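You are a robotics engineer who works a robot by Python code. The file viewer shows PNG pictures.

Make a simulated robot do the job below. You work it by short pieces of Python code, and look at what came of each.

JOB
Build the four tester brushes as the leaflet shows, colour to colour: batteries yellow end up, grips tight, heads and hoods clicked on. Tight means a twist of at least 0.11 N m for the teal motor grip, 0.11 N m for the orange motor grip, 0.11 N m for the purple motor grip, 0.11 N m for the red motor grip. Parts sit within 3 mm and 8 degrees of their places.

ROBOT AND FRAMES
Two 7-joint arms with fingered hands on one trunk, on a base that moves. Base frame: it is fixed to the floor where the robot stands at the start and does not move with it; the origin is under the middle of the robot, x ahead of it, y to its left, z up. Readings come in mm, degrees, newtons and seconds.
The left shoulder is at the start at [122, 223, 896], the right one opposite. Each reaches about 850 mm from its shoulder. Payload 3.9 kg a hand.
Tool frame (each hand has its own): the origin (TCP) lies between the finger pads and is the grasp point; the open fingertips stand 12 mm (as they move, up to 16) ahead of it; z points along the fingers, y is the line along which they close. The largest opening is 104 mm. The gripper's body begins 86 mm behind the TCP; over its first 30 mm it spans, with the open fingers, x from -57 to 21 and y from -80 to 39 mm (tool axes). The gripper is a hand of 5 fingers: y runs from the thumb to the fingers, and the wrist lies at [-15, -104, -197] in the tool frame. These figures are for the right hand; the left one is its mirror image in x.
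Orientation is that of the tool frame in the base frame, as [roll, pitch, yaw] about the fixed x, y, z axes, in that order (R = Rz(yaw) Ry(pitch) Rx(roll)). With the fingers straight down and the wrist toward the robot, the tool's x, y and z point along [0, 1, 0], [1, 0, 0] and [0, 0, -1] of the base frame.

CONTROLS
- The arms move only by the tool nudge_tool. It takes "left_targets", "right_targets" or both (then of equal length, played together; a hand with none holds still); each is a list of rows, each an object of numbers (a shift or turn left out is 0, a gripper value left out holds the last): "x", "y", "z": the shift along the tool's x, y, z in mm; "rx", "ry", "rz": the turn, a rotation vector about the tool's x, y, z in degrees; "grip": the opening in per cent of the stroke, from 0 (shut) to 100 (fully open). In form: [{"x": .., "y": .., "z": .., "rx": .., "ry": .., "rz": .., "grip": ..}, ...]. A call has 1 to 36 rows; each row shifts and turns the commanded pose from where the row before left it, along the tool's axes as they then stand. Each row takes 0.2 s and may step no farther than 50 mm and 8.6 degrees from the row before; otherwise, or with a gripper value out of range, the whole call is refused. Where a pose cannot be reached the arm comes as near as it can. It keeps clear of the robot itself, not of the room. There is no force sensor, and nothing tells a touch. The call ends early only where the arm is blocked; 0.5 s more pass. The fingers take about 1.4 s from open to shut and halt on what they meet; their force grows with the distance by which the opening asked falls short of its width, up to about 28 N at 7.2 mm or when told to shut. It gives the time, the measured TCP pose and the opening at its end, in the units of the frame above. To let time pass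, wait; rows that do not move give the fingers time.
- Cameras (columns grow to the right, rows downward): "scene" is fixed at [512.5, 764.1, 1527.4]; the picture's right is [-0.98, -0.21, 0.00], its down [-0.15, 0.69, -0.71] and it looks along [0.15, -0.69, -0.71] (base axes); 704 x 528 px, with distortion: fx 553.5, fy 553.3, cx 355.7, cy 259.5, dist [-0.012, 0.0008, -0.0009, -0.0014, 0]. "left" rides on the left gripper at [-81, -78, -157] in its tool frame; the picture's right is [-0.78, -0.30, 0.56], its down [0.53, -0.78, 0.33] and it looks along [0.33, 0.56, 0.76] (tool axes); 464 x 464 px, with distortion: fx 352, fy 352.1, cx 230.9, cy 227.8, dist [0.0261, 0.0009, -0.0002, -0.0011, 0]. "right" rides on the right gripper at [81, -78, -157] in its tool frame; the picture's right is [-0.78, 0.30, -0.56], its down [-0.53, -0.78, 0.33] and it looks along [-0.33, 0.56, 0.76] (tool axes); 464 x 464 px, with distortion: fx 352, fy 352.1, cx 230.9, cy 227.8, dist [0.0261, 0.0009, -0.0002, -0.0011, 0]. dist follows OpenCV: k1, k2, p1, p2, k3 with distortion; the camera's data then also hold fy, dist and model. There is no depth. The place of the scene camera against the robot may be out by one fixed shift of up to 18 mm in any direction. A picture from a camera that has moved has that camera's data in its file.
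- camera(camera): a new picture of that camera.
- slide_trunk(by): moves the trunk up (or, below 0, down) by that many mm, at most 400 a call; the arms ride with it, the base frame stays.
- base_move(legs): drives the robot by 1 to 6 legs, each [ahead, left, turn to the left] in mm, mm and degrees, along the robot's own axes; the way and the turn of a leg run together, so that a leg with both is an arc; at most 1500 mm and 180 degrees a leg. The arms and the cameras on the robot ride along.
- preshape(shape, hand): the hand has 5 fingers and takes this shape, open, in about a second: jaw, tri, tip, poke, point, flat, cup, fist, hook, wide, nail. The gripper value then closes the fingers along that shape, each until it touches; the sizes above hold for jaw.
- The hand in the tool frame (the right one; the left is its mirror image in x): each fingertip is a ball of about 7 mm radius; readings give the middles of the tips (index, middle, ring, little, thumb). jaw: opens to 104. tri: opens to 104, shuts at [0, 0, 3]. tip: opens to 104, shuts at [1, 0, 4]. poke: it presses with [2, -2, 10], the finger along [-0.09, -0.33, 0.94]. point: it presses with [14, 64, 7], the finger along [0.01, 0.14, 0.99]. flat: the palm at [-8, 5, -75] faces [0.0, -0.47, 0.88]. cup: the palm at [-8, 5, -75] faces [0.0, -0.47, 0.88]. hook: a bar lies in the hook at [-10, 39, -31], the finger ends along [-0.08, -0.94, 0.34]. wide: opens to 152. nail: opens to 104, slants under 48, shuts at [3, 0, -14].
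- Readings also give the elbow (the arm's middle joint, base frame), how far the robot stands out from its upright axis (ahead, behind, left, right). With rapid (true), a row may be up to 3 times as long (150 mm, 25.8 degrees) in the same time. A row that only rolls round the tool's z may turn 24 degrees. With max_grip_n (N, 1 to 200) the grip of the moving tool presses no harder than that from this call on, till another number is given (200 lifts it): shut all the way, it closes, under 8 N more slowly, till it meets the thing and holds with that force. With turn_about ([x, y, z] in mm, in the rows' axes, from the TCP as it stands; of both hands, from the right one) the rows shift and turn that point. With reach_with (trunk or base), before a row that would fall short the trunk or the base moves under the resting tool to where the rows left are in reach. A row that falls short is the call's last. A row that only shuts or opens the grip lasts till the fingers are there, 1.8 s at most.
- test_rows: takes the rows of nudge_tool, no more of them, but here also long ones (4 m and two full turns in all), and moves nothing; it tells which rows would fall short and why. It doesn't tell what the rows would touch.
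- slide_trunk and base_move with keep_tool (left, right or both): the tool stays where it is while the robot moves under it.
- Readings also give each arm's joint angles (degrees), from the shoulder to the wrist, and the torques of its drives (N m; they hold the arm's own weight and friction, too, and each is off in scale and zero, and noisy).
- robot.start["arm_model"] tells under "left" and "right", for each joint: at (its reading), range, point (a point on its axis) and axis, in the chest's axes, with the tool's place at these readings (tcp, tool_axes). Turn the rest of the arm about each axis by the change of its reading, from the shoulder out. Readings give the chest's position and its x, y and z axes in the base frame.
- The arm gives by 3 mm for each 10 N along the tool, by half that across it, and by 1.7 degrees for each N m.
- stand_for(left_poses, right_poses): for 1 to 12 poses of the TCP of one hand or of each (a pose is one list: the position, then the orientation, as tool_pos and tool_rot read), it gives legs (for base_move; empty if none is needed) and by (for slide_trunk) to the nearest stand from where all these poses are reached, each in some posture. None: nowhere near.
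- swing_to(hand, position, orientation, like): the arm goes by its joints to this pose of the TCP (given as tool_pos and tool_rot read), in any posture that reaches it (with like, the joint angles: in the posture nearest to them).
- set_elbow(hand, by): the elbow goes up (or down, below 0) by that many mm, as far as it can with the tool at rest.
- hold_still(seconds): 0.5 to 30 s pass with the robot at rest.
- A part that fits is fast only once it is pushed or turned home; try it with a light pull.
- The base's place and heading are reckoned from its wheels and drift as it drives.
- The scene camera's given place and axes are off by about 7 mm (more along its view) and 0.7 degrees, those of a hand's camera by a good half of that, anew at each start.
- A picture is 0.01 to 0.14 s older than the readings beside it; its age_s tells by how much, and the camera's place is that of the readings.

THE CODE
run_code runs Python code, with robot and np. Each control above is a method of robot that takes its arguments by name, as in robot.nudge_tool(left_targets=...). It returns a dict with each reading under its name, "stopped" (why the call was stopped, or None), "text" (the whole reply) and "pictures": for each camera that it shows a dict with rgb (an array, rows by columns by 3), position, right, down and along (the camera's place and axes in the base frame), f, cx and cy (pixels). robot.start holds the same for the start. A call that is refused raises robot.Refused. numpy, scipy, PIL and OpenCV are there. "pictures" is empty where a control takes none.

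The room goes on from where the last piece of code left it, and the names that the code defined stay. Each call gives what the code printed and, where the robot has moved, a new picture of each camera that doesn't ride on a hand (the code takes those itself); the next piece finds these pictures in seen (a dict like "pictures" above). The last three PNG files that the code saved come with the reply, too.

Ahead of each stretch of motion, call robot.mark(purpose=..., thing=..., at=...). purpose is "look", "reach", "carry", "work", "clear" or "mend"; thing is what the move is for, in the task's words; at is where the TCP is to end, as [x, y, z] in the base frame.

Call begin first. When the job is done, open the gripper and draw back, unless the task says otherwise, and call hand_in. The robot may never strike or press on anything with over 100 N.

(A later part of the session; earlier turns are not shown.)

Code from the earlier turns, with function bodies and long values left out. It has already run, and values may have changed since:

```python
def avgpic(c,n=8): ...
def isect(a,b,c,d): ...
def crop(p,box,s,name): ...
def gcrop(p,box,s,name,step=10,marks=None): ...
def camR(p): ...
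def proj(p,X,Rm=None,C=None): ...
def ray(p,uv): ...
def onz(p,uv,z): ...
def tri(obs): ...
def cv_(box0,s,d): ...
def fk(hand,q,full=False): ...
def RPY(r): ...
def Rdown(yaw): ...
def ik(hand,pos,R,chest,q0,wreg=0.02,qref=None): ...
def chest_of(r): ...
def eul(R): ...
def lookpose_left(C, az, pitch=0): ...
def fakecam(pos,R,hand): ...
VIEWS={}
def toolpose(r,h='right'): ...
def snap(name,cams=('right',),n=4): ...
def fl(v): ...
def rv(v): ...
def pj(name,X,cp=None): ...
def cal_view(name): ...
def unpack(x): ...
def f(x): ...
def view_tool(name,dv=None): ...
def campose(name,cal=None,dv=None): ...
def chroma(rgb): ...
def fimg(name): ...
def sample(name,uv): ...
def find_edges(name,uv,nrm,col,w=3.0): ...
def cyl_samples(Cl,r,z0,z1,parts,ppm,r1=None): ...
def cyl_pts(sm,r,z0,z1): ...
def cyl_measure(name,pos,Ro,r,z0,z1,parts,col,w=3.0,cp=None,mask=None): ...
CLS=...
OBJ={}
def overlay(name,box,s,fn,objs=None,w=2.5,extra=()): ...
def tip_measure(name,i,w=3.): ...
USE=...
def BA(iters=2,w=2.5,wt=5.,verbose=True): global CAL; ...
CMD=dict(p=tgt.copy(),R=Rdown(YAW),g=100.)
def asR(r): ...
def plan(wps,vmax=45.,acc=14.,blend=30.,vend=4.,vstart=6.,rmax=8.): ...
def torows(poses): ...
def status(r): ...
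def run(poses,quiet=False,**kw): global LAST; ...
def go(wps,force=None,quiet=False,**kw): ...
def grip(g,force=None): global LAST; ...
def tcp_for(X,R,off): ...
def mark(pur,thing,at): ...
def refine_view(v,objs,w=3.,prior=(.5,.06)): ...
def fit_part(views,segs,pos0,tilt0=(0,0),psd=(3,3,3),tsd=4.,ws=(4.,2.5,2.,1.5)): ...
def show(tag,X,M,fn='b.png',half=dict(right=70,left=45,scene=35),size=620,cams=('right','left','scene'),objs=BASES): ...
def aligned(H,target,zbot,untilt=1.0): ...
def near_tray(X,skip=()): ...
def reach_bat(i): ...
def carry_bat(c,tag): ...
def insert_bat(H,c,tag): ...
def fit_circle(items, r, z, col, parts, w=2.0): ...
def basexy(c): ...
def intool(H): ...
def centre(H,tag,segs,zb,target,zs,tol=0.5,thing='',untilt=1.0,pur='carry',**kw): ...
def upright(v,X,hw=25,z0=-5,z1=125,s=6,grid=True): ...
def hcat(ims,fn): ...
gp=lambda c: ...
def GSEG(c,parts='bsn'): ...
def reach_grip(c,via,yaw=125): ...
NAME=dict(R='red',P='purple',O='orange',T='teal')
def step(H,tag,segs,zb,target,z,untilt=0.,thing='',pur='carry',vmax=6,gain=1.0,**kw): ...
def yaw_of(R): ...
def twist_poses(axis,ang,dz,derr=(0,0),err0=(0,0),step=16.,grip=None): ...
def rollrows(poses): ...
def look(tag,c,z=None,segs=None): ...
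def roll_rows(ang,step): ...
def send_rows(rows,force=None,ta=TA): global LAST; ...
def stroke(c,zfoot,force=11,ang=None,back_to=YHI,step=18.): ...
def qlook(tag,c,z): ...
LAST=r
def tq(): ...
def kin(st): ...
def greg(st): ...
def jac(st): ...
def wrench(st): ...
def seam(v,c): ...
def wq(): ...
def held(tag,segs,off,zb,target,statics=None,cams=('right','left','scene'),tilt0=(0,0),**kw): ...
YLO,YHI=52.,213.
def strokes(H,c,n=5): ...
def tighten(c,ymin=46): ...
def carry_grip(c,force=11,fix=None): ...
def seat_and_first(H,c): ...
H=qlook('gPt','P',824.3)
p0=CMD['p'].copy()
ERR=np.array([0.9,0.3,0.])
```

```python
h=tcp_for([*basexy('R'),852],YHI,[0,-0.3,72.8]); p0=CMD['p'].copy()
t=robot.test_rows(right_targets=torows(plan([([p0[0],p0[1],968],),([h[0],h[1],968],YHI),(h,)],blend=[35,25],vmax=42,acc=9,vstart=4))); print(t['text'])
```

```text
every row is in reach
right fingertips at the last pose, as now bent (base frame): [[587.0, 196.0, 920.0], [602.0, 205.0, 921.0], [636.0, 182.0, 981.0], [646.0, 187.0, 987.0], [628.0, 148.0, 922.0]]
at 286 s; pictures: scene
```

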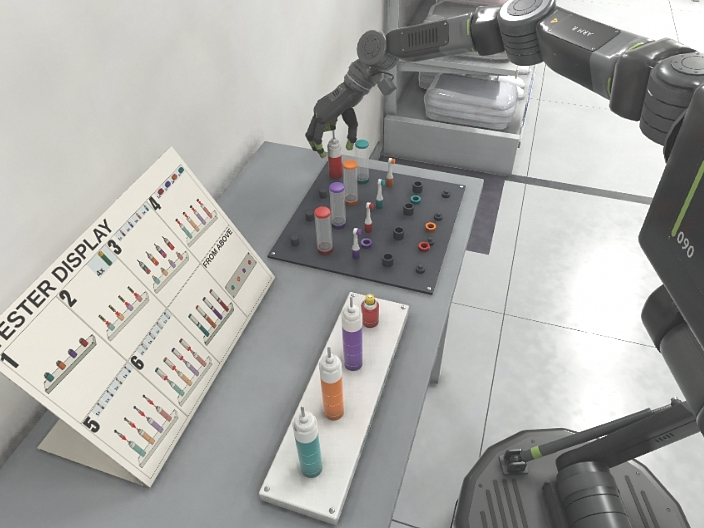

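```python
H=carry_grip('R',fix=[-0.3,1.6,0.8])
if np.linalg.norm(H['bot'][:2]-basexy('R'))<3.5 and np.linalg.norm(H['tilt'])<2.5:
    H=step(H,'gRi',GSEG('R'),0,basexy('R'),836.,untilt=float(np.linalg.norm(H['tilt'])>0.9),thing='red motor grip')
```

```text
t 287.8 pos [ 771.6 -246.2  838.2] err [-0.33 -1.41  0.5 ] rot err [ 0.22  0.01 -0.3 ] open 21.5 stopped None
t 292.8 pos [611.1 173.8 925.3] err [ 0.05 -1.66  1.1 ] rot err [0.25 0.16 0.1 ] open 20.2 stopped None
[[8.7, 15.7, 3.6], [-9.3, 16.4, 4.2], [-24.9, -4.2, -64.8], [-37.9, -4.9, -70.9], [0.1, -19.9, 3.2]] [97.1, 50.8, -101.6, 92.2, 128.8, -69.5, -76.7]
fit med 0.1 sd [0.1  0.14 0.15 0.2  0.21] n [('r', 127), ('l', 109), ('s', 58)]
tcp [611.25 174.2  925.28] cmd err [ 0.21 -1.26  1.08] | ref [613.46 174.3  853.31] in tool [-1.9  -1.4  71.96] tilt [-0.23 -1.19] | bottom [613.46 174.3  853.31] off target [ 2.45 -0.71]
t 294.3 pos [610.7 174.5 908.6] err [ 0.6  -1.37  1.68] rot err [ 0.17  0.02 -0.01] open 20.2 stopped None
 torques [14.38, -1.34, 7.66, -0.62, 0.75, 0.16, -0.11] tips [[8.7, 15.7, 3.6], [-9.3, 16.4, 4.2], [0.1, -19.9, 3.2]]
fit med 0.09 sd [0.11 0.14 0.16 0.19 0.22] n [('r', 115), ('l', 110), ('s', 58)]
tcp [610.32 174.29 908.04] cmd err [ 0.22 -1.58  1.13] | ref [611.21 175.01 835.36] in tool [-2.28 -1.16 72.64] tilt [-0.12 -0.3 ] | bottom [611.21 175.01 835.36] off target [0.2 0. ]
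at 294 s; pictures: scene, b.png
```

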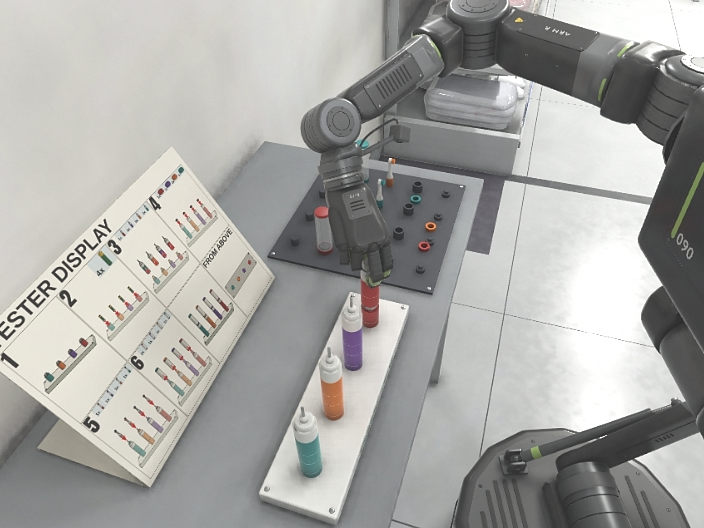

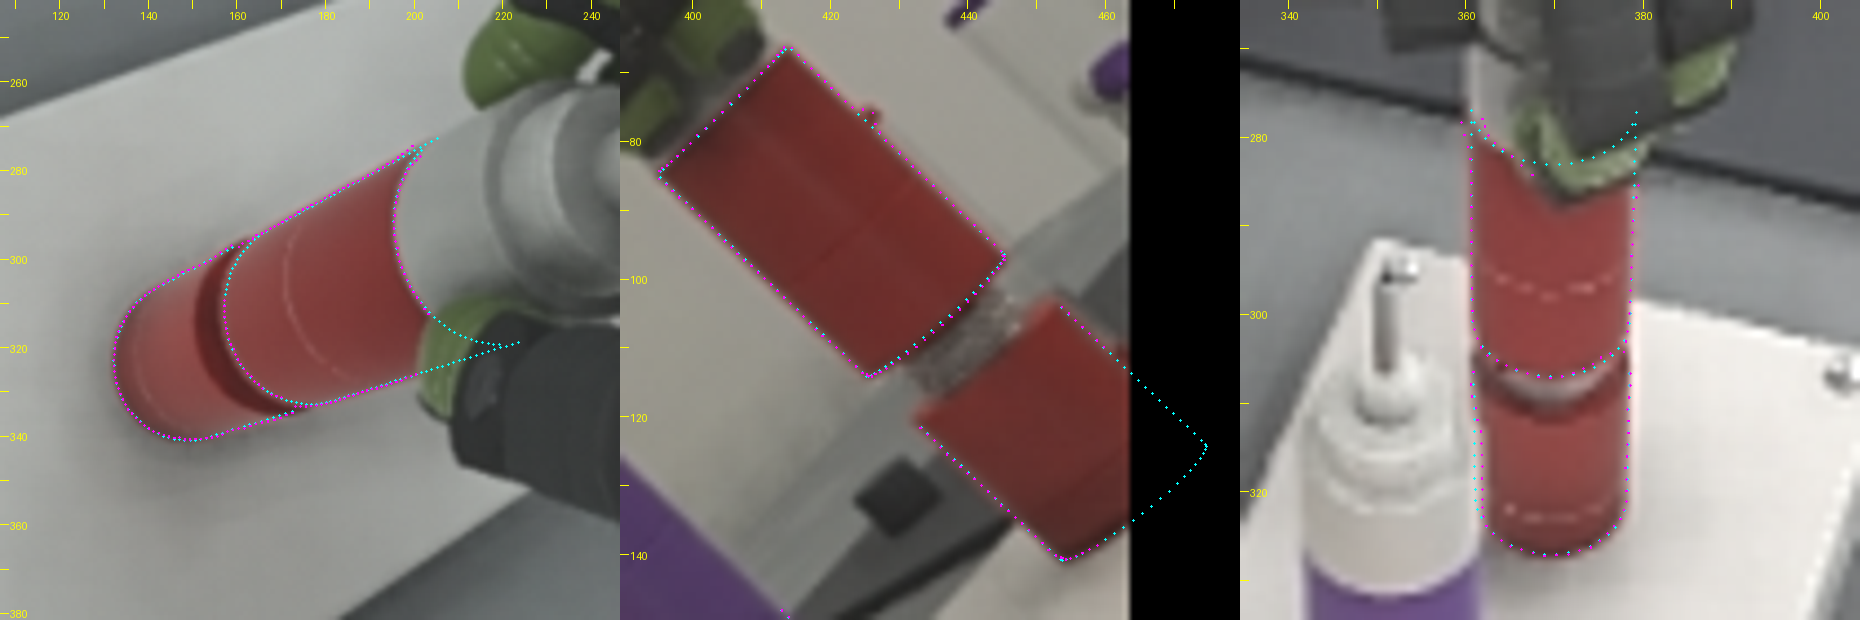

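```python
H=seat_and_first(H,'R')
if H['bot'][2]<829.9: H=strokes(H,'R')
```

```text
t 295.1 pos [610.8 174.2 902.3] err [ 0.86 -1.67  2.95] rot err [ 0.17  0.02 -0.01] open 20.2 stopped None
 torques [12.89, -1.73, 6.83, -0.5, 0.43, 0.51, -0.24] tips [[10.0, 16.7, 3.4], [-9.3, 16.4, 4.2], [0.1, -19.9, 3.2]]
fit med 0.05 sd [0.1  0.24 0.18 0.26 0.19] n [('r', 82), ('l', 85), ('s', 34)]
tcp [610.53 174.84 902.09] cmd err [ 0.59 -1.03  2.74] | ref [611.07 174.94 830.25] in tool [-1.61 -1.46 71.81] tilt [-0.21  0.02] | bottom [611.07 174.94 830.25] off target [ 0.06 -0.06]
t 299.7 pos [610.9 174.8 901.3] err [-0.22 -1.03  1.95] rot err [-0.04 -0.42 -0.31] open 19.0 stopped None
   yaw 52 res [-0.41  0.4   0.3  -0.  ] F [ 1.22  0.01 -4.67] M [ 0.02  0.21 -0.1 ] tips [[10.6, 15.8, 5.6], [-9.4, 18.2, 4.0], [0.1, -19.9, 3.2]]
   foot z 829.22 off [-0.02  0.25] tilt [0.5  0.26] tq [-0.43, -0.2, -0.18, -0.12] tips [[10.6, 15.8, 5.6], [-9.4, 18.2, 4.0], [0.1, -19.9, 3.2]]
t 306.9 pos [610.7 173.  898.7] err [-0.59 -1.84 -1.43] rot err [ 0.02 -0.21 -0.1 ] open 20.0 stopped None
   foot z 828.55 off [0.02 0.29] tilt [-0.07 -0.04] tq [-0.61, -1.17, -0.52, -0.05] tips [[8.6, 17.5, 4.4], [-8.6, 15.8, 3.7], [-1.0, -20.8, 3.0]]
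   yaw 52 res [-0.81 -0.58 -0.07  0.07] F [2.7  1.83 3.2 ] M [-0.24  0.24 -0.15] tips [[8.6, 17.5, 4.4], [-8.6, 15.8, 3.7], [-1.0, -20.8, 3.0]]
t 314.2 pos [612.5 174.8 899.2] err [ 1.21 -0.04 -0.25] rot err [ 0.16 -0.13 -0.4 ] open 22.7 stopped None
   foot z 827.68 off [0.05 0.16] tilt [0.06 0.09] tq [0.01, -0.71, -0.24, -0.09] tips [[8.7, 15.3, 4.2], [-8.9, 16.6, 3.7], [-1.0, -20.8, 3.0]]
   yaw 52 res [-0.29 -0.12  0.2   0.03] F [1.06 2.78 0.91] M [-0.31  0.19 -0.19] tips [[8.7, 15.3, 4.2], [-8.9, 16.6, 3.7], [-1.0, -20.8, 3.0]]
t 321.4 pos [612.8 175.2 898.7] err [1.51 0.36 0.12] rot err [ 0.11 -0.34 -0.4 ] open 21.1 stopped None
   foot z 826.70 off [0.01 0.32] tilt [0.17 0.17] tq [-0.19, -0.92, -0.55, -0.09] tips [[8.7, 15.3, 4.2], [-8.8, 16.7, 3.6], [-1.0, -20.8, 3.0]]
   yaw 52 res [-0.62 -0.32 -0.12  0.03] F [1.98 0.85 1.79] M [-0.18  0.21 -0.13] tips [[8.7, 15.3, 4.2], [-8.8, 16.7, 3.6], [-1.0, -20.8, 3.0]]
t 329.0 pos [611.7 173.3 898. ] err [ 0.41 -1.54  0.4 ] rot err [ 0.02 -0.14 -0.1 ] open 21.5 stopped None
   foot z 825.82 off [-0.12  0.4 ] tilt [0.64 0.14] tq [0.66, -0.8, -0.77, -0.15] tips [[8.7, 15.3, 4.2], [-9.0, 16.9, 4.2], [-0.6, -20.4, 3.3]]
   yaw 52 res [ 0.24 -0.21 -0.33 -0.03] F [-0.69 -0.74  3.45] M [ 0.   -0.06  0.07] tips [[8.7, 15.3, 4.2], [-9.0, 16.9, 4.2], [-0.6, -20.4, 3.3]]
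t 336.2 pos [610.8 174.6 898.8] err [-0.49 -0.24  2.08] rot err [ 0.02 -0.14 -0.4 ] open 20.3 stopped None
   foot z 825.10 off [-0.03  0.28] tilt [0.27 0.06] tq [0.26, -0.21, -0.35, -0.21] tips [[9.0, 16.0, 4.8], [-9.0, 16.9, 4.2], [-0.1, -21.1, 2.8]]
   yaw 52 res [-0.07  0.39  0.09 -0.09] F [-0.15  0.59 -2.77] M [-0.19  0.11 -0.08] tips [[9.0, 16.0, 4.8], [-9.0, 16.9, 4.2], [-0.1, -21.1, 2.8]]
at 336 s; pictures: scene, b.png
```

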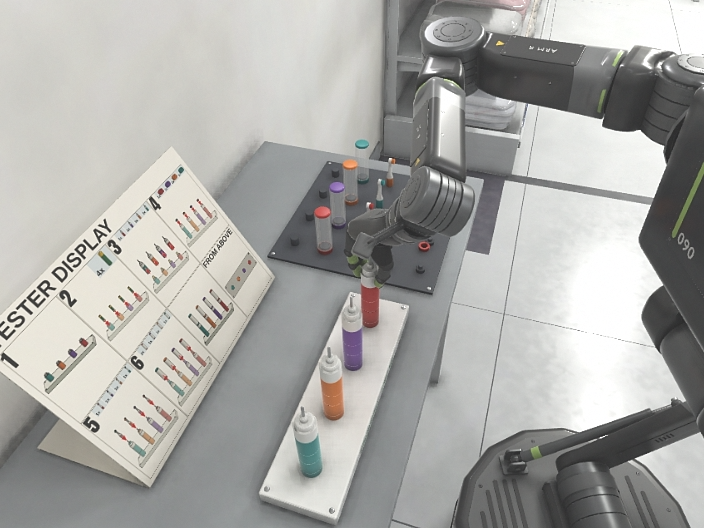

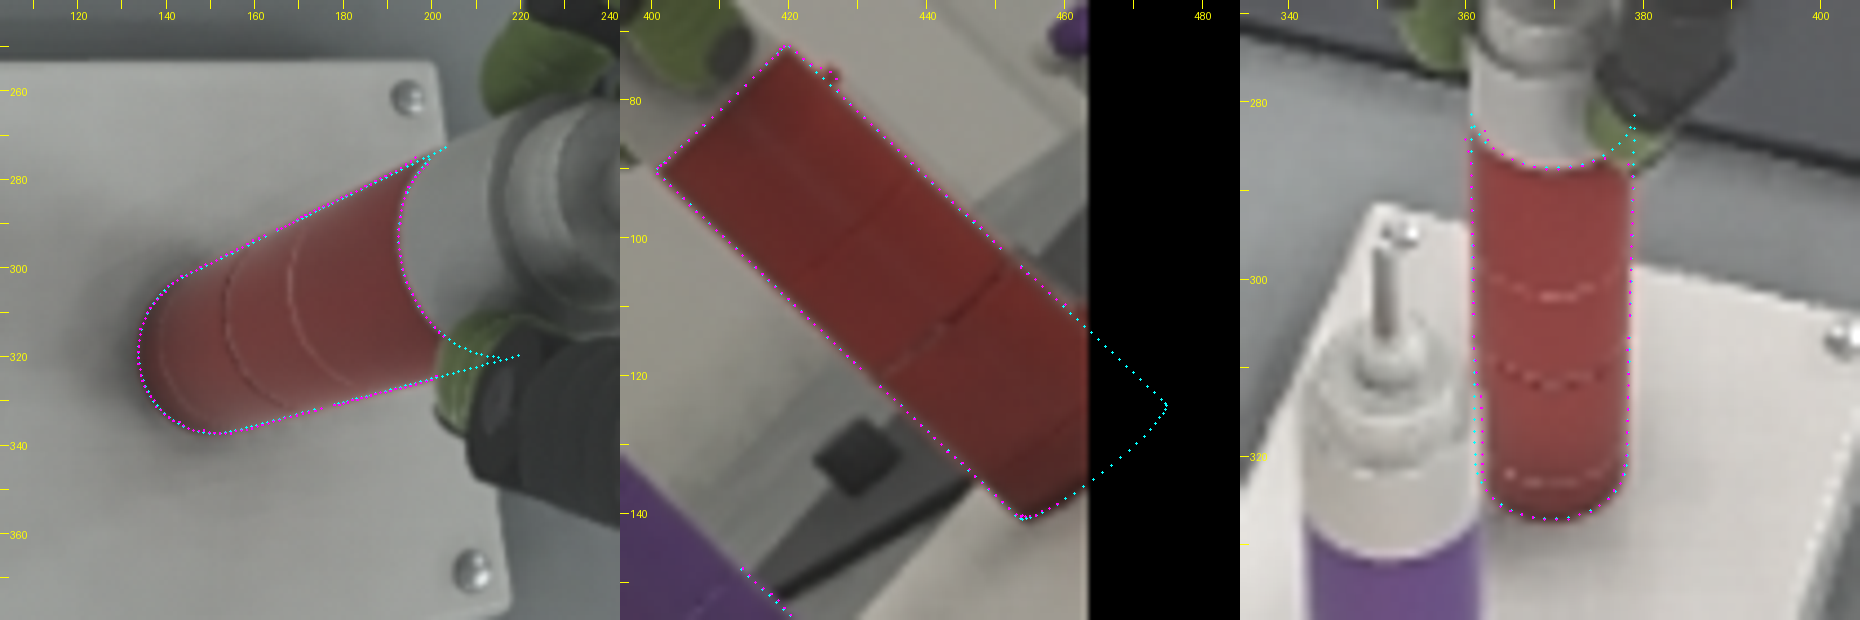

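```python
stroke('R',824.4,force=12,back_to=YHI+2,ang=138); w=wq()
print(tighten('R')); H=qlook('gRt','R',824.3); print(LAST['right_joint angles'])
```

```text
t 343.5 pos [611.8 175.8 897.3] err [0.42 0.86 1.1 ] rot err [ 0.05 -0.22  0.2 ] open 21.7 stopped None
   yaw 77 res [-0.77 -0.15 -0.58  0.07] F [ 1.11 -0.53  1.83] M [-0.3   0.17 -0.31] tips [[9.8, 17.5, 3.8], [-8.3, 18.7, 3.8], [-3.4, -18.9, 2.8]]
t 344.5 pos [610.4 174.  896.6] err [-0.93 -0.88  0.4 ] rot err [-0.   -0.22 -0.1 ] open 21.3 stopped None
   yaw 63 res [-0.93 -0.52  0.13  0.3 ] F [2.84 2.93 1.12] M [-0.27  0.16 -0.42] tips [[9.1, 18.4, 4.3], [-8.0, 16.1, 4.5], [-3.6, -20.9, 3.4]]
True
   foot z 824.25 off [-0.14  0.45] tilt [0.39 0.2 ] tq [-0.28, -1.21, -0.18, 0.18] tips [[9.1, 18.4, 4.3], [-8.0, 16.1, 4.5], [-3.6, -20.9, 3.4]]
[85.6, 41.3, -93.7, 121.3, 48.8, -105.1, 119.3]
at 344 s; pictures: scene, b.png
```

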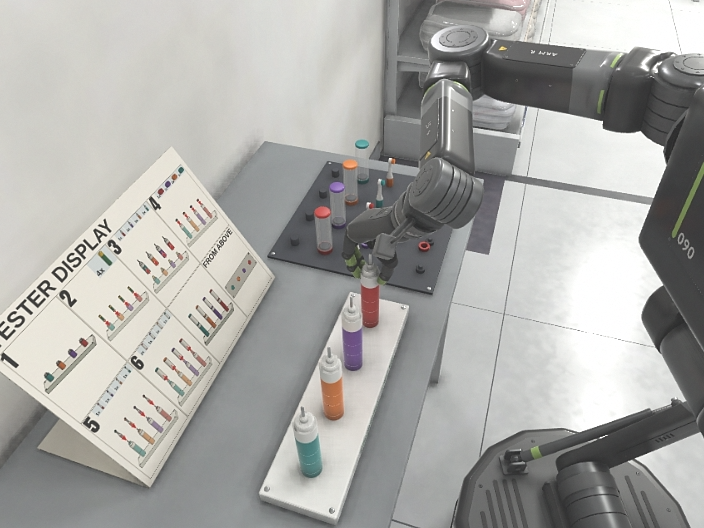

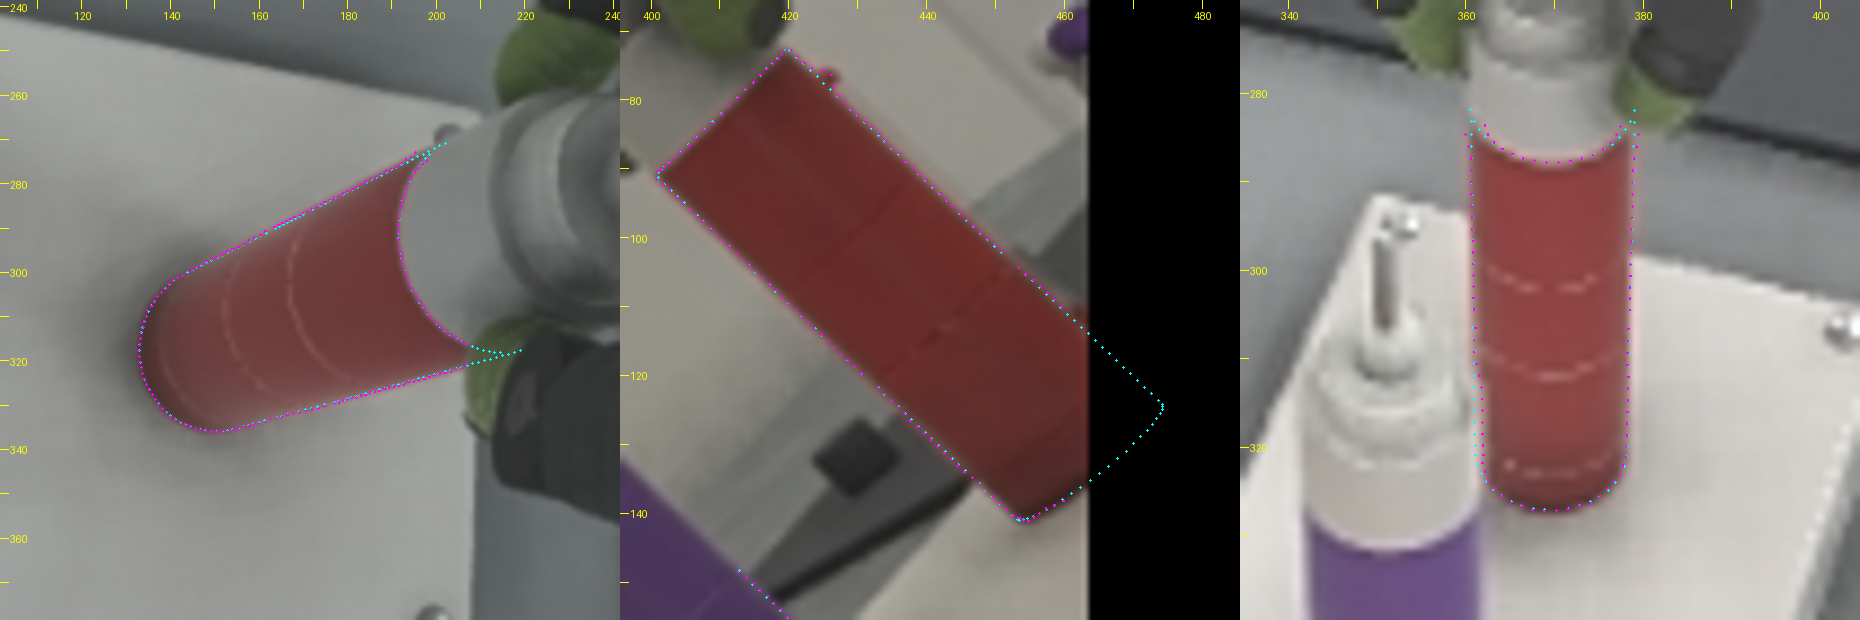

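```python
sv=cal_view('s1_scene')
for uv in [(419.7,269.8),(429.3,242.3),(437.5,217.2),(445.3,194.7)]: print('peg',onz(sv,uv,769))
for v in ['b2g_right','b3g_right','b4g_right']:
    if v not in USE: refine_view(v,[k for k in OBJ if k[:3] in('hea','cap')])
rp=lambda c:np.r_[OBJ['ring'+c]['pos'][:2],766]
hcat([upright(v,rp(c),hw=18,z0=-22,z1=32,s=9) for v,c in [('s1_scene','O'),('s1_scene','R'),('b4g_right','T'),('b3g_right','T'),('s0_right','P'),('st_left','P')]],'a.png')
its=[('b4g_right',rp('T')[:2]),('b3g_right',rp('T')[:2]),('h1_right',rp('R')[:2]),('h1_right',rp('P')[:2]),('b1g_right',rp('R')[:2]),('s0_right',rp('O')[:2]),('s0_right',rp('T')[:2]),('s1_scene',rp('O')[:2]),('s1_scene',rp('R')[:2])]
fit_circle(its,6.3,773.3,'K','N'); fit_circle(its,10.8,773.3,'W','t')
```

```text
peg [543.73  24.85 769.  ]
peg [534.65 -54.65 769.  ]
peg [ 526.64 -134.53  769.  ]
peg [ 517.78 -213.36  769.  ]
[  0.05  -0.07 773.24   6.51] 0.12359418294811055 [23, 24, 19, 15, 21, 12, 11, 7, 7]
[  0.05   0.03 773.53  10.81] 0.08999148361182532 [42, 30, 37, 27, 28, 21, 19, 12, 13]
at 344 s; pictures: a.png
```

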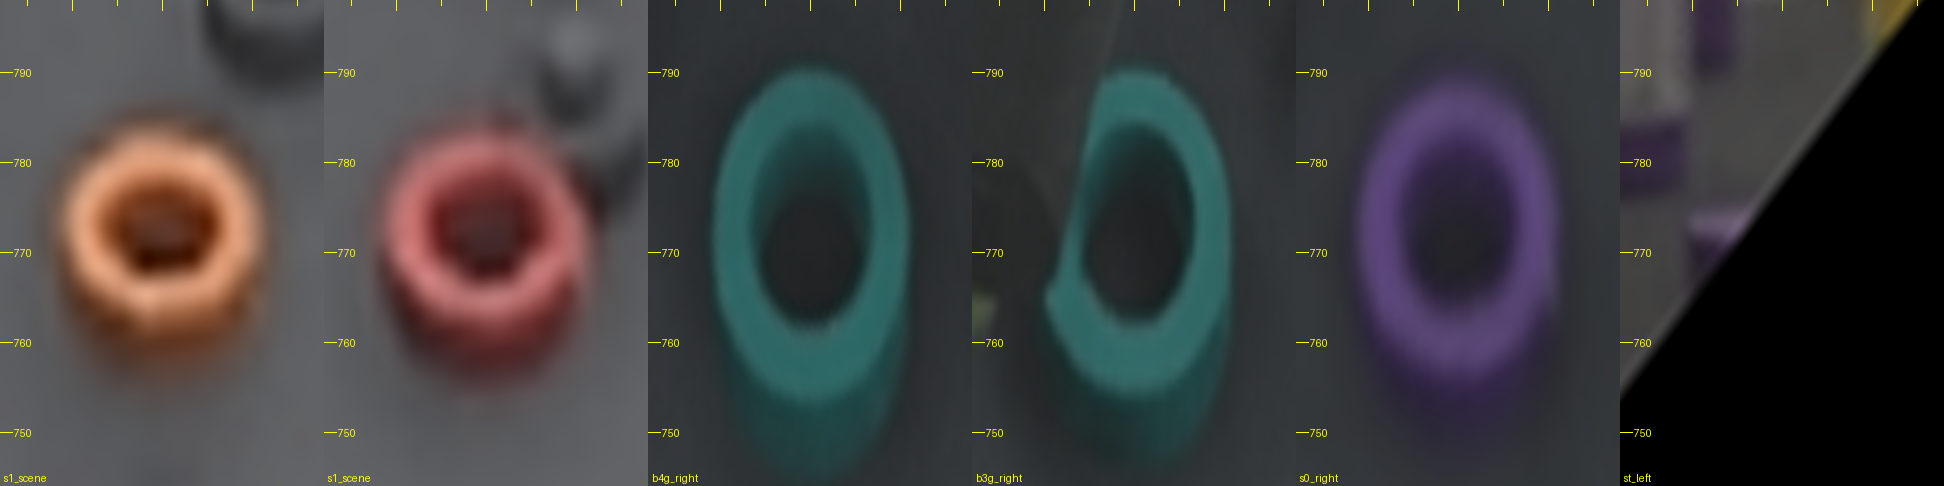

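```python
mark('clear','red motor grip',CMD['p']); grip(44)
RINGTOP=773.5
def Rring(yaw): return Rdown(yaw)@rv([-2.5,0,0])
RSEG=lambda c:[(10.8,-7.8,0,'tbs',c),(6.5,-1,0,'N','K',('right',))]
GR=np.array([0.,0.6,3.4])  # ring top centre in the tool frame
def ring_look(tag,c):
    snap(tag,('right','scene')); tp,Rt=view_tool(tag+'_right'); X=np.r_[OBJ['ring'+c]['pos'][:2],RINGTOP]
    pos,tl,M=fit_part([tag+'_right'],[(10.8,-7.8,0,'t',c),(6.5,-1,0,'N','K')],X,psd=(3,3,.3),tsd=.1)
    print('ring',pos,'in tool',Rt.T@(pos-tp),'tp-cmd',tp-CMD['p'],LAST['right_joint angles']); wq()
    u=pj(tag+'_scene',X+[0,0,25])[0].round().astype(int)
    hcat([overlay(tag+'_right',(130,180,330,380),3.5,None,objs=[],extra=M),gcrop(VIEWS[tag+'_scene'],(u[0]-45,u[1]-50,u[0]+45,u[1]+40),7.8,None)],'b.png')
    return pos,tp,Rt
def reach_ring(c,yaw,via,GR=GR,g=31,hover=7):
    X=np.r_[OBJ['ring'+c]['pos'][:2],RINGTOP]; t=tcp_for(X,Rring(yaw),GR)-ERR+[0,0,hover]
    mark('reach',NAME[c]+' ring',t)
    go(via+[([t[0],t[1],900],Rring(yaw),g),(t,)],blend=[28]*len(via)+[45],vmax=48,acc=11,vend=3)
    return ring_look('r%sg'%c,c)
p0=CMD['p'].copy(); ERR=np.array([0.3,-0.3,0.4])
o=reach_ring('T',85,[([p0[0],p0[1],982],None,40)])
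```

```text
t 346.8 pos [611.9 174.3 895.9] err [ 0.57 -0.58 -0.3 ] rot err [-0.   -0.22 -0.2 ] open 45.8 stopped None
 tips [[9.0, 30.2, 4.6], [-8.8, 30.4, 3.9], [-24.6, -7.4, -56.3], [-37.5, -8.2, -61.8], [0.3, -30.6, 2.3]]
t 350.8 pos [ 577.2 -186.9  783.5] err [-1.41 -2.83  0.03] rot err [ 0.21  0.08 -0.3 ] open 30.3 stopped None
fit med 0.12 sd [0.15 0.16 0.28 0.1  0.1 ] n [('r', 47), ('r', 26)]
ring [ 578.92 -184.93  773.57] in tool [1.37 1.4  9.66] tp-cmd [-1.62 -2.1  -0.32] [97.1, 105.6, -129.3, 113.7, 30.6, -31.2, 65.1]
   yaw 85 res [ 0.03 -0.03 -0.11  0.02] F [ 1.2   1.02 -1.72] M [-0.25  0.02 -0.19] tips [[9.1, 23.6, 4.3], [-9.2, 23.0, 4.1], [0.5, -23.7, 3.3]]
at 351 s; pictures: scene, b.png
```

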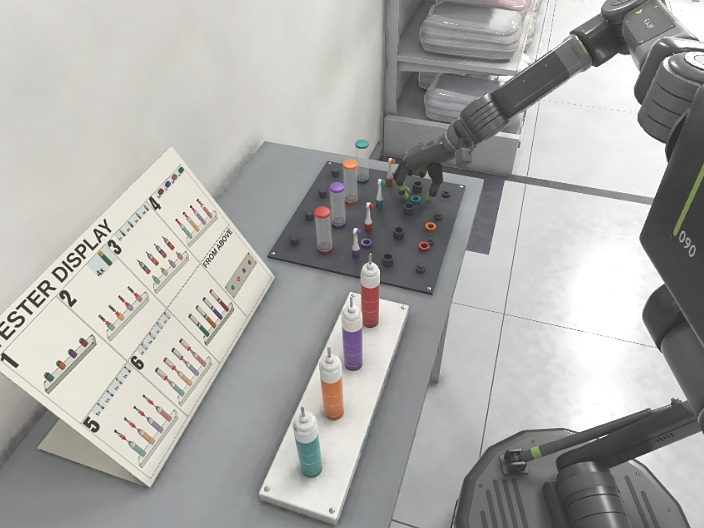

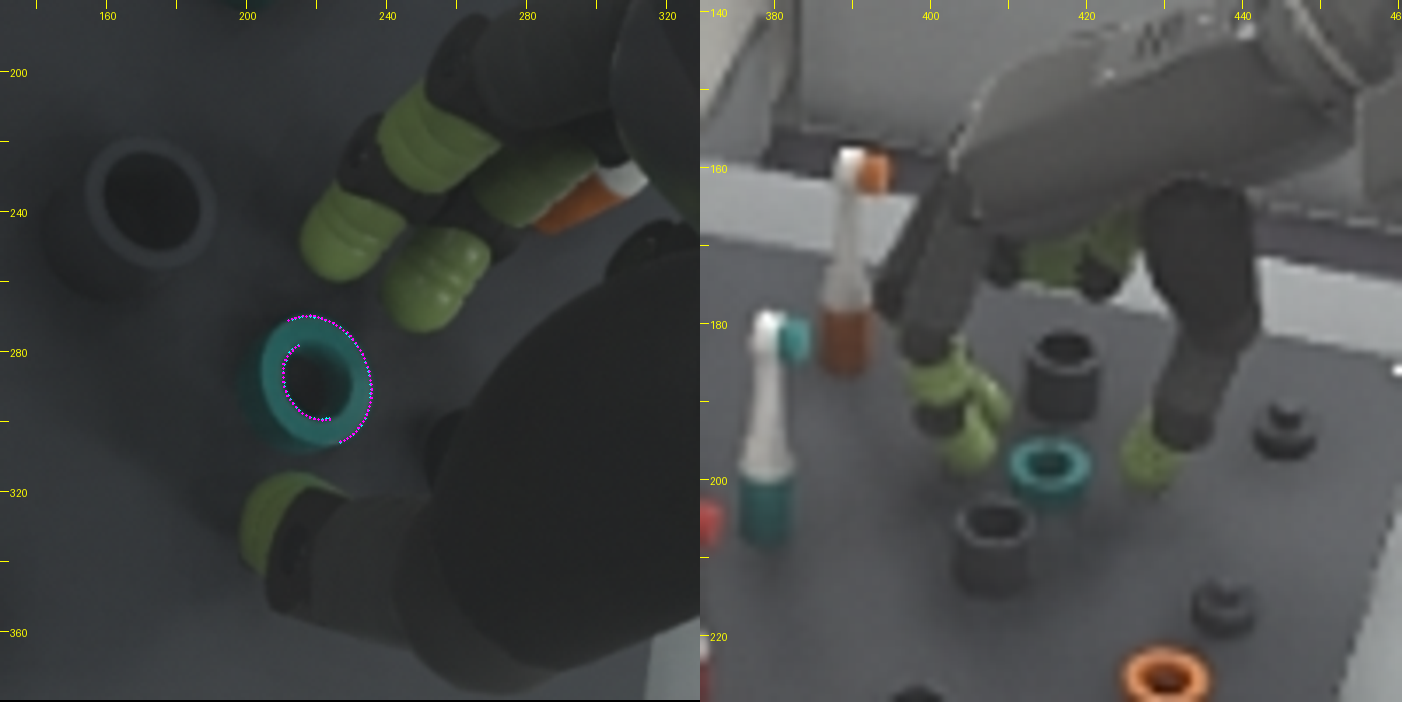

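```python
def down_to_ring(o,c,GR=GR,extra=0.5):
    pos,tp,Rt=o; d=pos-(tp+Rt@GR); d[2]-=extra; p=CMD['p']+d
    mark('reach',NAME[c]+' ring',p); go([(p,)],vmax=4,acc=2,vstart=2.5,vend=1.5)
    return ring_look('r%sd'%c,c)
o=down_to_ring(o,'T')
```

```text
t 351.9 pos [ 579.4 -183.1  778.2] err [-0.39 -0.33  1.45] rot err [ 0.02  0.2  -0.2 ] open 31.2 stopped None
fit med 0.06 sd [0.15 0.16 0.28 0.1  0.1 ] n [('r', 47), ('r', 26)]
ring [ 579.29 -184.47  773.48] in tool [-1.72  0.18  5.14] tp-cmd [-0.73  0.04  1.86] [93.6, 103.8, -127.5, 113.3, 28.5, -30.5, 68.8]
   yaw 85 res [-0.11  0.18  0.01  0.06] F [ 2.64  1.65 -8.51] M [-0.11 -0.17 -0.13] tips [[9.1, 23.6, 4.3], [-9.2, 23.0, 4.1], [-1.9, -24.9, 3.5]]
at 352 s; pictures: scene, b.png
```

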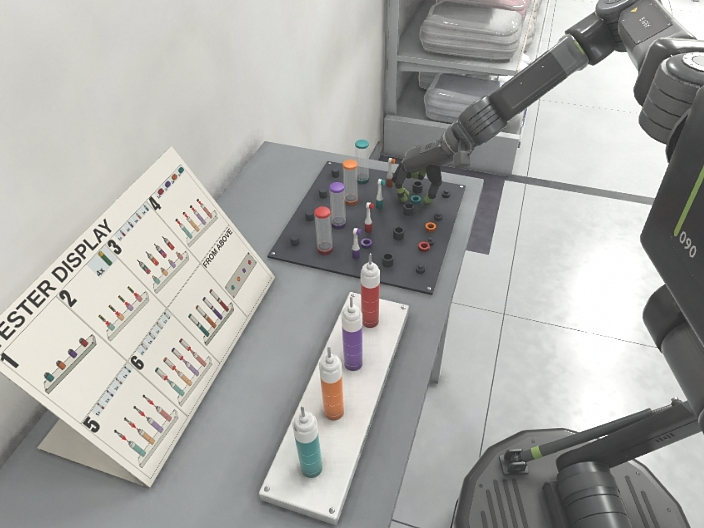

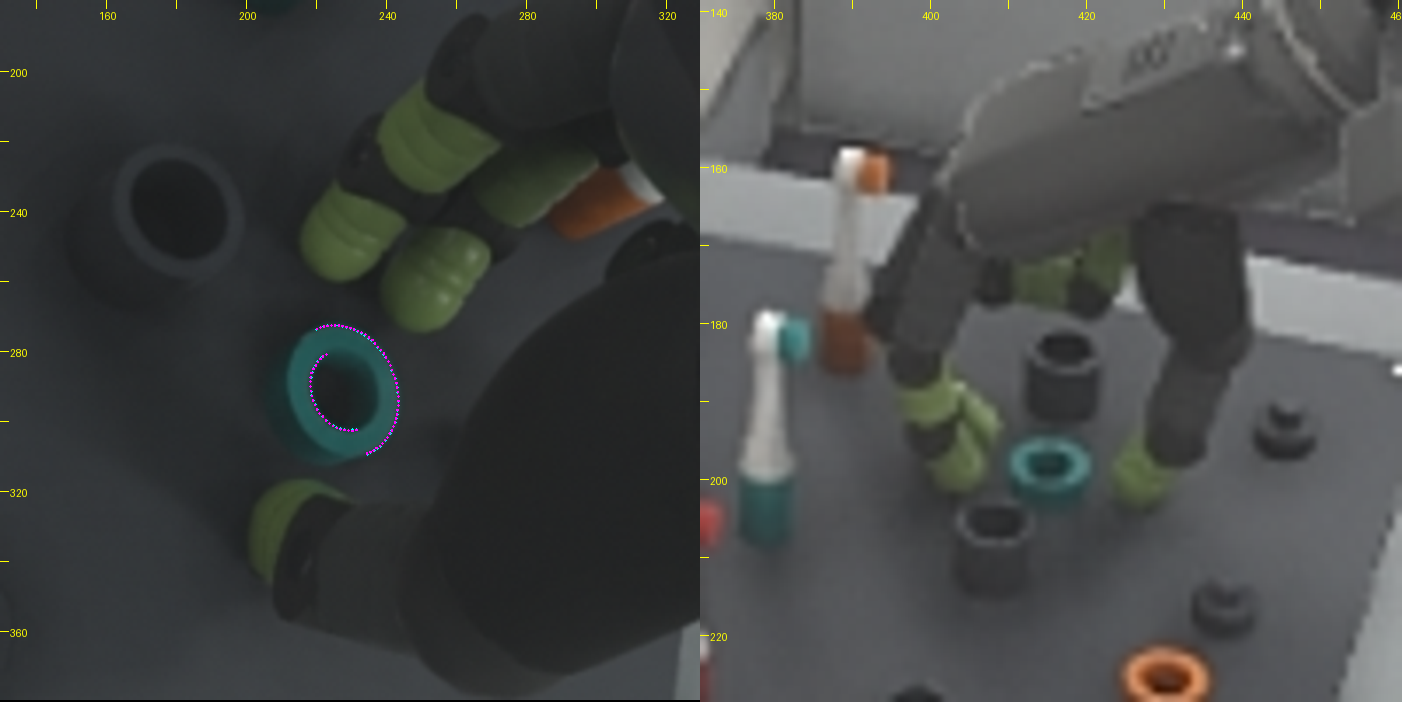

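```python
R1=CMD['R']@rv([1.7,0,0]); th_=np.array([0,-24,10.]); p=CMD['p']+CMD['R']@th_-R1@th_+[0,0,1.5]+CMD['R']@np.array([-0.8,0,0])
mark('reach','teal ring',p)
run([(p,R1,CMD['g']),(p,R1,0.)],max_grip_n=5); print(LAST['right_fingertips'])
o=ring_look('rTc','T')
```

```text
t 353.6 pos [ 579.1 -183.3  778.5] err [-0.94  0.3   0.95] rot err [ 0.22  0.18 -0.2 ] open 11.0 stopped None
[[9.0, 9.8, 3.5], [-8.2, 12.9, 3.8], [-25.0, -7.2, -58.9], [-35.7, -7.5, -65.2], [0.4, -16.9, 2.5]]
fit med 0.09 sd [0.14 0.17 0.28 0.1  0.1 ] n [('r', 33), ('r', 26)]
ring [ 578.35 -184.55  773.35] in tool [-1.55 -0.86  4.41] tp-cmd [-0.75  0.5   0.22] [92.1, 103.0, -125.6, 112.5, 32.7, -30.8, 65.7]
   yaw 85 res [-0.45 -0.05 -0.08  0.01] F [ 1.72  0.07 -4.63] M [-0.06 -0.18 -0.06] tips [[9.0, 9.8, 3.5], [-8.2, 12.9, 3.8], [0.4, -16.9, 2.5]]
at 354 s; pictures: scene, b.png
```

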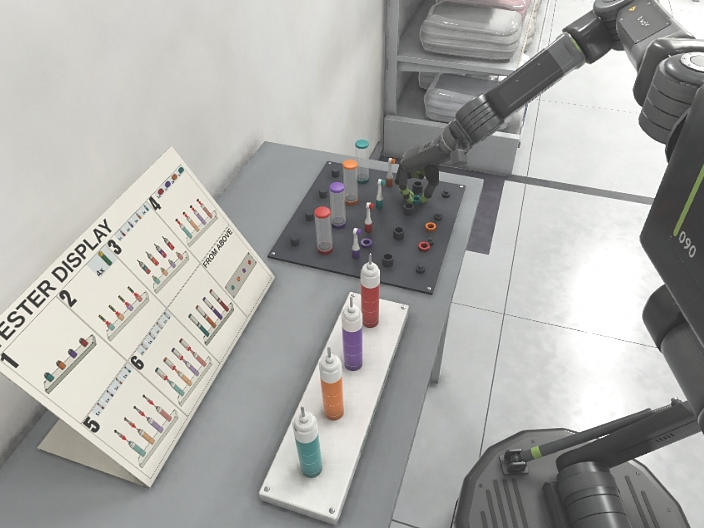

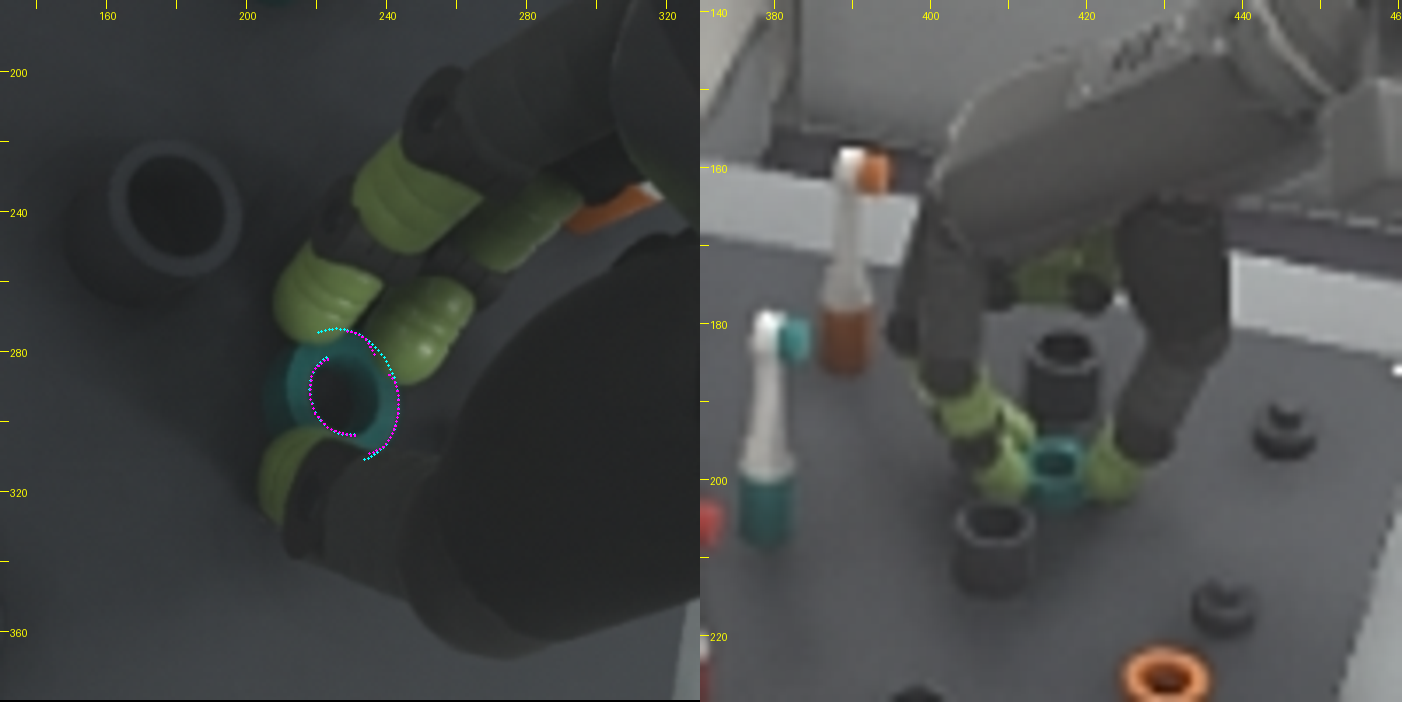

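```python
p=CMD['p']+[0,0,26]; mark('carry','teal ring',p); go([(p,)],vmax=8,acc=3,vstart=3,vend=4)
snap('rTl',('right','scene')); tp,Rt=view_tool('rTl_right')
RS=lambda c:[(10.8,-7.8,0,'tbs',c),(6.5,-1,0,'N','K',('right',))]
pos,tl,M=fit_part(['rTl_right','rTl_scene'],RS('T'),tp+Rt@np.array([-1.5,-.8,4.4]),psd=(2,2,1.5),tsd=6)
print(Rt.T@(pos-tp),tl,LAST['right_fingertips']); show('rTl',pos,M,half=dict(right=45,scene=25),cams=('right','scene'),objs=[])
```

```text
t 355.1 pos [ 580.5 -183.8  805.4] err [ 0.46 -0.2   1.85] rot err [ 0.29 -0.13 -0.2 ] open 11.8 stopped None
fit med 0.14 sd [0.19 0.22 0.41 0.72 1.05] n [('r', 56), ('r', 22), ('s', 20)]
[-2.2  -0.21  5.78] [2.78 0.25] [[9.0, 9.8, 3.5], [-8.2, 12.9, 3.8], [-24.7, -7.0, -63.0], [-37.2, -6.3, -69.5], [0.4, -16.9, 2.5]]
at 355 s; pictures: scene, b.png
```

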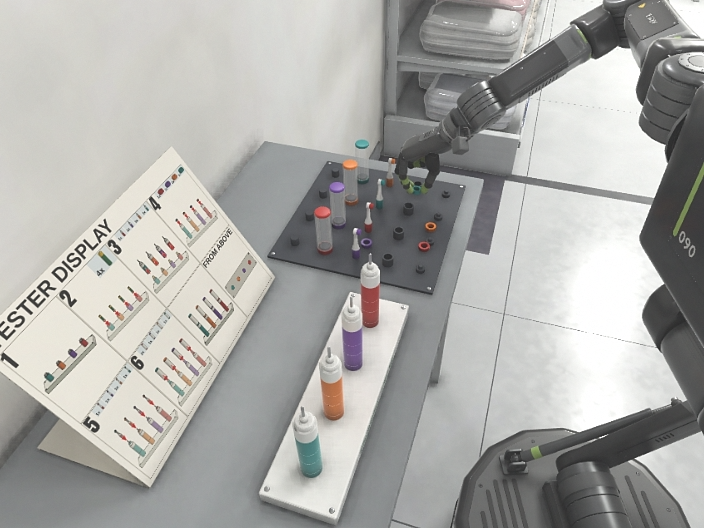

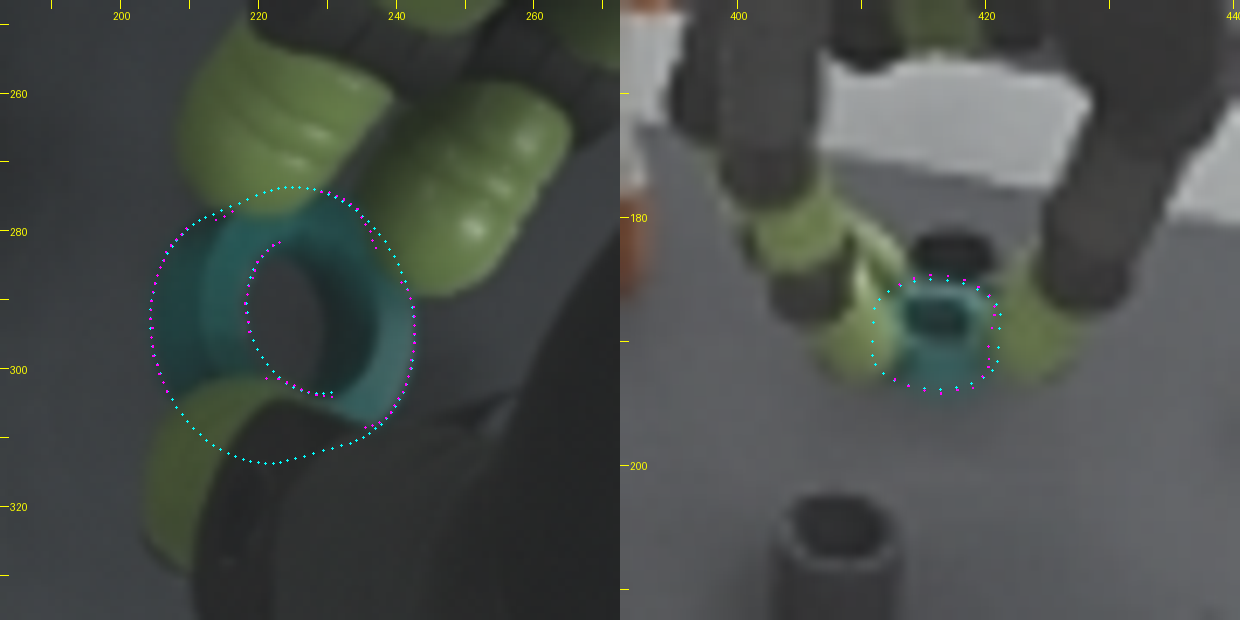

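```python
CLS['asm']=dict(r=14.54,z0=-97.2,z1=0.,parts='bsn')
for c in 'RPOT': OBJ['asm'+c]=dict(cls='asm',col=c,pos=np.r_[basexy(c),881.0])
ASM=['asm'+c for c in 'RPOT']
STEP=824.2+88.8; PINTOP=824.2+115.7; NECK2=824.2+96.8
def held2(tag,segs,off,zb,c,cams=('right','left','scene'),tilt0=(0,0),half=dict(right=50,left=30,scene=25),zshow=None,**kw):
    vs=[tag+'_'+k for k in cams]; target=basexy(c)
    for v in vs: refine_view(v,['asm'+c] if v.endswith('right') else ASM)
    tp,Rt=view_tool(tag+'_right')
    pos,tl,M=fit_part(vs,segs,tp+Rt@np.array(off,float),tilt0,**kw)
    Ro=rv([*tl,0]); bot=pos+Ro@np.array([0,0,zb])
    print('tcp',tp,'cmd err',tp-CMD['p'],'| ref',pos,'in tool',Rt.T@(pos-tp),'tilt',tl,'| bottom',bot,'off target',bot[:2]-target)
    # drawn for reference: the pin
    for v in vs:
        a=np.array([np.r_[target,z] for z in np.linspace(NECK2,PINTOP,8)]); M=M+[dict(v=v,all=pj(v,a),e=[])]
    show(tag,bot+[0,0,-5 if zshow is None else zshow],M,half=half,objs=['asm'+c])
    return dict(pos=pos,tilt=tl,bot=bot,tp=tp,Rt=Rt,M=M)
def carry_ring(c,off,yaw=135,R=None):
    R=Rdown(yaw)@rv([-0.8,0,0]) if R is None else R
    h=tcp_for(np.r_[basexy(c),PINTOP+5+7.8],R,off)-[0,0,0.6]; p0=CMD['p'].copy()
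    mark('carry',NAME[c]+' ring',h)
    go([([p0[0],p0[1],900],),([p0[0]*.8+h[0]*.2,min(p0[1]+110,70),980],),([h[0],h[1],980],R),(h,)],blend=[40,50,18],vmax=46,acc=10,vstart=5)
    tag='r%sh'%c; snap(tag,('right','left','scene')); print(LAST['right_fingertips'],LAST['right_joint angles'])
    return held2(tag,RS(c),off,-7.8,c,psd=(2,2,2),tsd=6)
H=carry_ring('T',[-2,-0.3,5.5])
```

```text
t 359.8 pos [641.9 446.8 958.4] err [2.64 1.9  0.8 ] rot err [-0.14  0.14 -0.1 ] open 11.7 stopped None
[[9.0, 9.8, 3.5], [-8.2, 12.9, 3.8], [-25.3, -4.8, -63.8], [-37.2, -6.3, -69.5], [-1.4, -16.3, 2.7]] [91.3, 14.2, -88.0, 87.4, 60.8, -64.9, 49.1]
fit med 0.11 sd [0.15 0.1  0.16 1.1  1.04] n [('r', 48), ('r', 3), ('l', 14), ('s', 25)]
tcp [641.51 447.06 957.73] cmd err [2.26 2.17 0.12] | ref [643.92 445.29 950.93] in tool [-2.95  0.38  6.8 ] tilt [3.85 3.72] | bottom [643.41 445.82 943.16] off target [2.9  2.49]
at 360 s; pictures: scene, b.png
```

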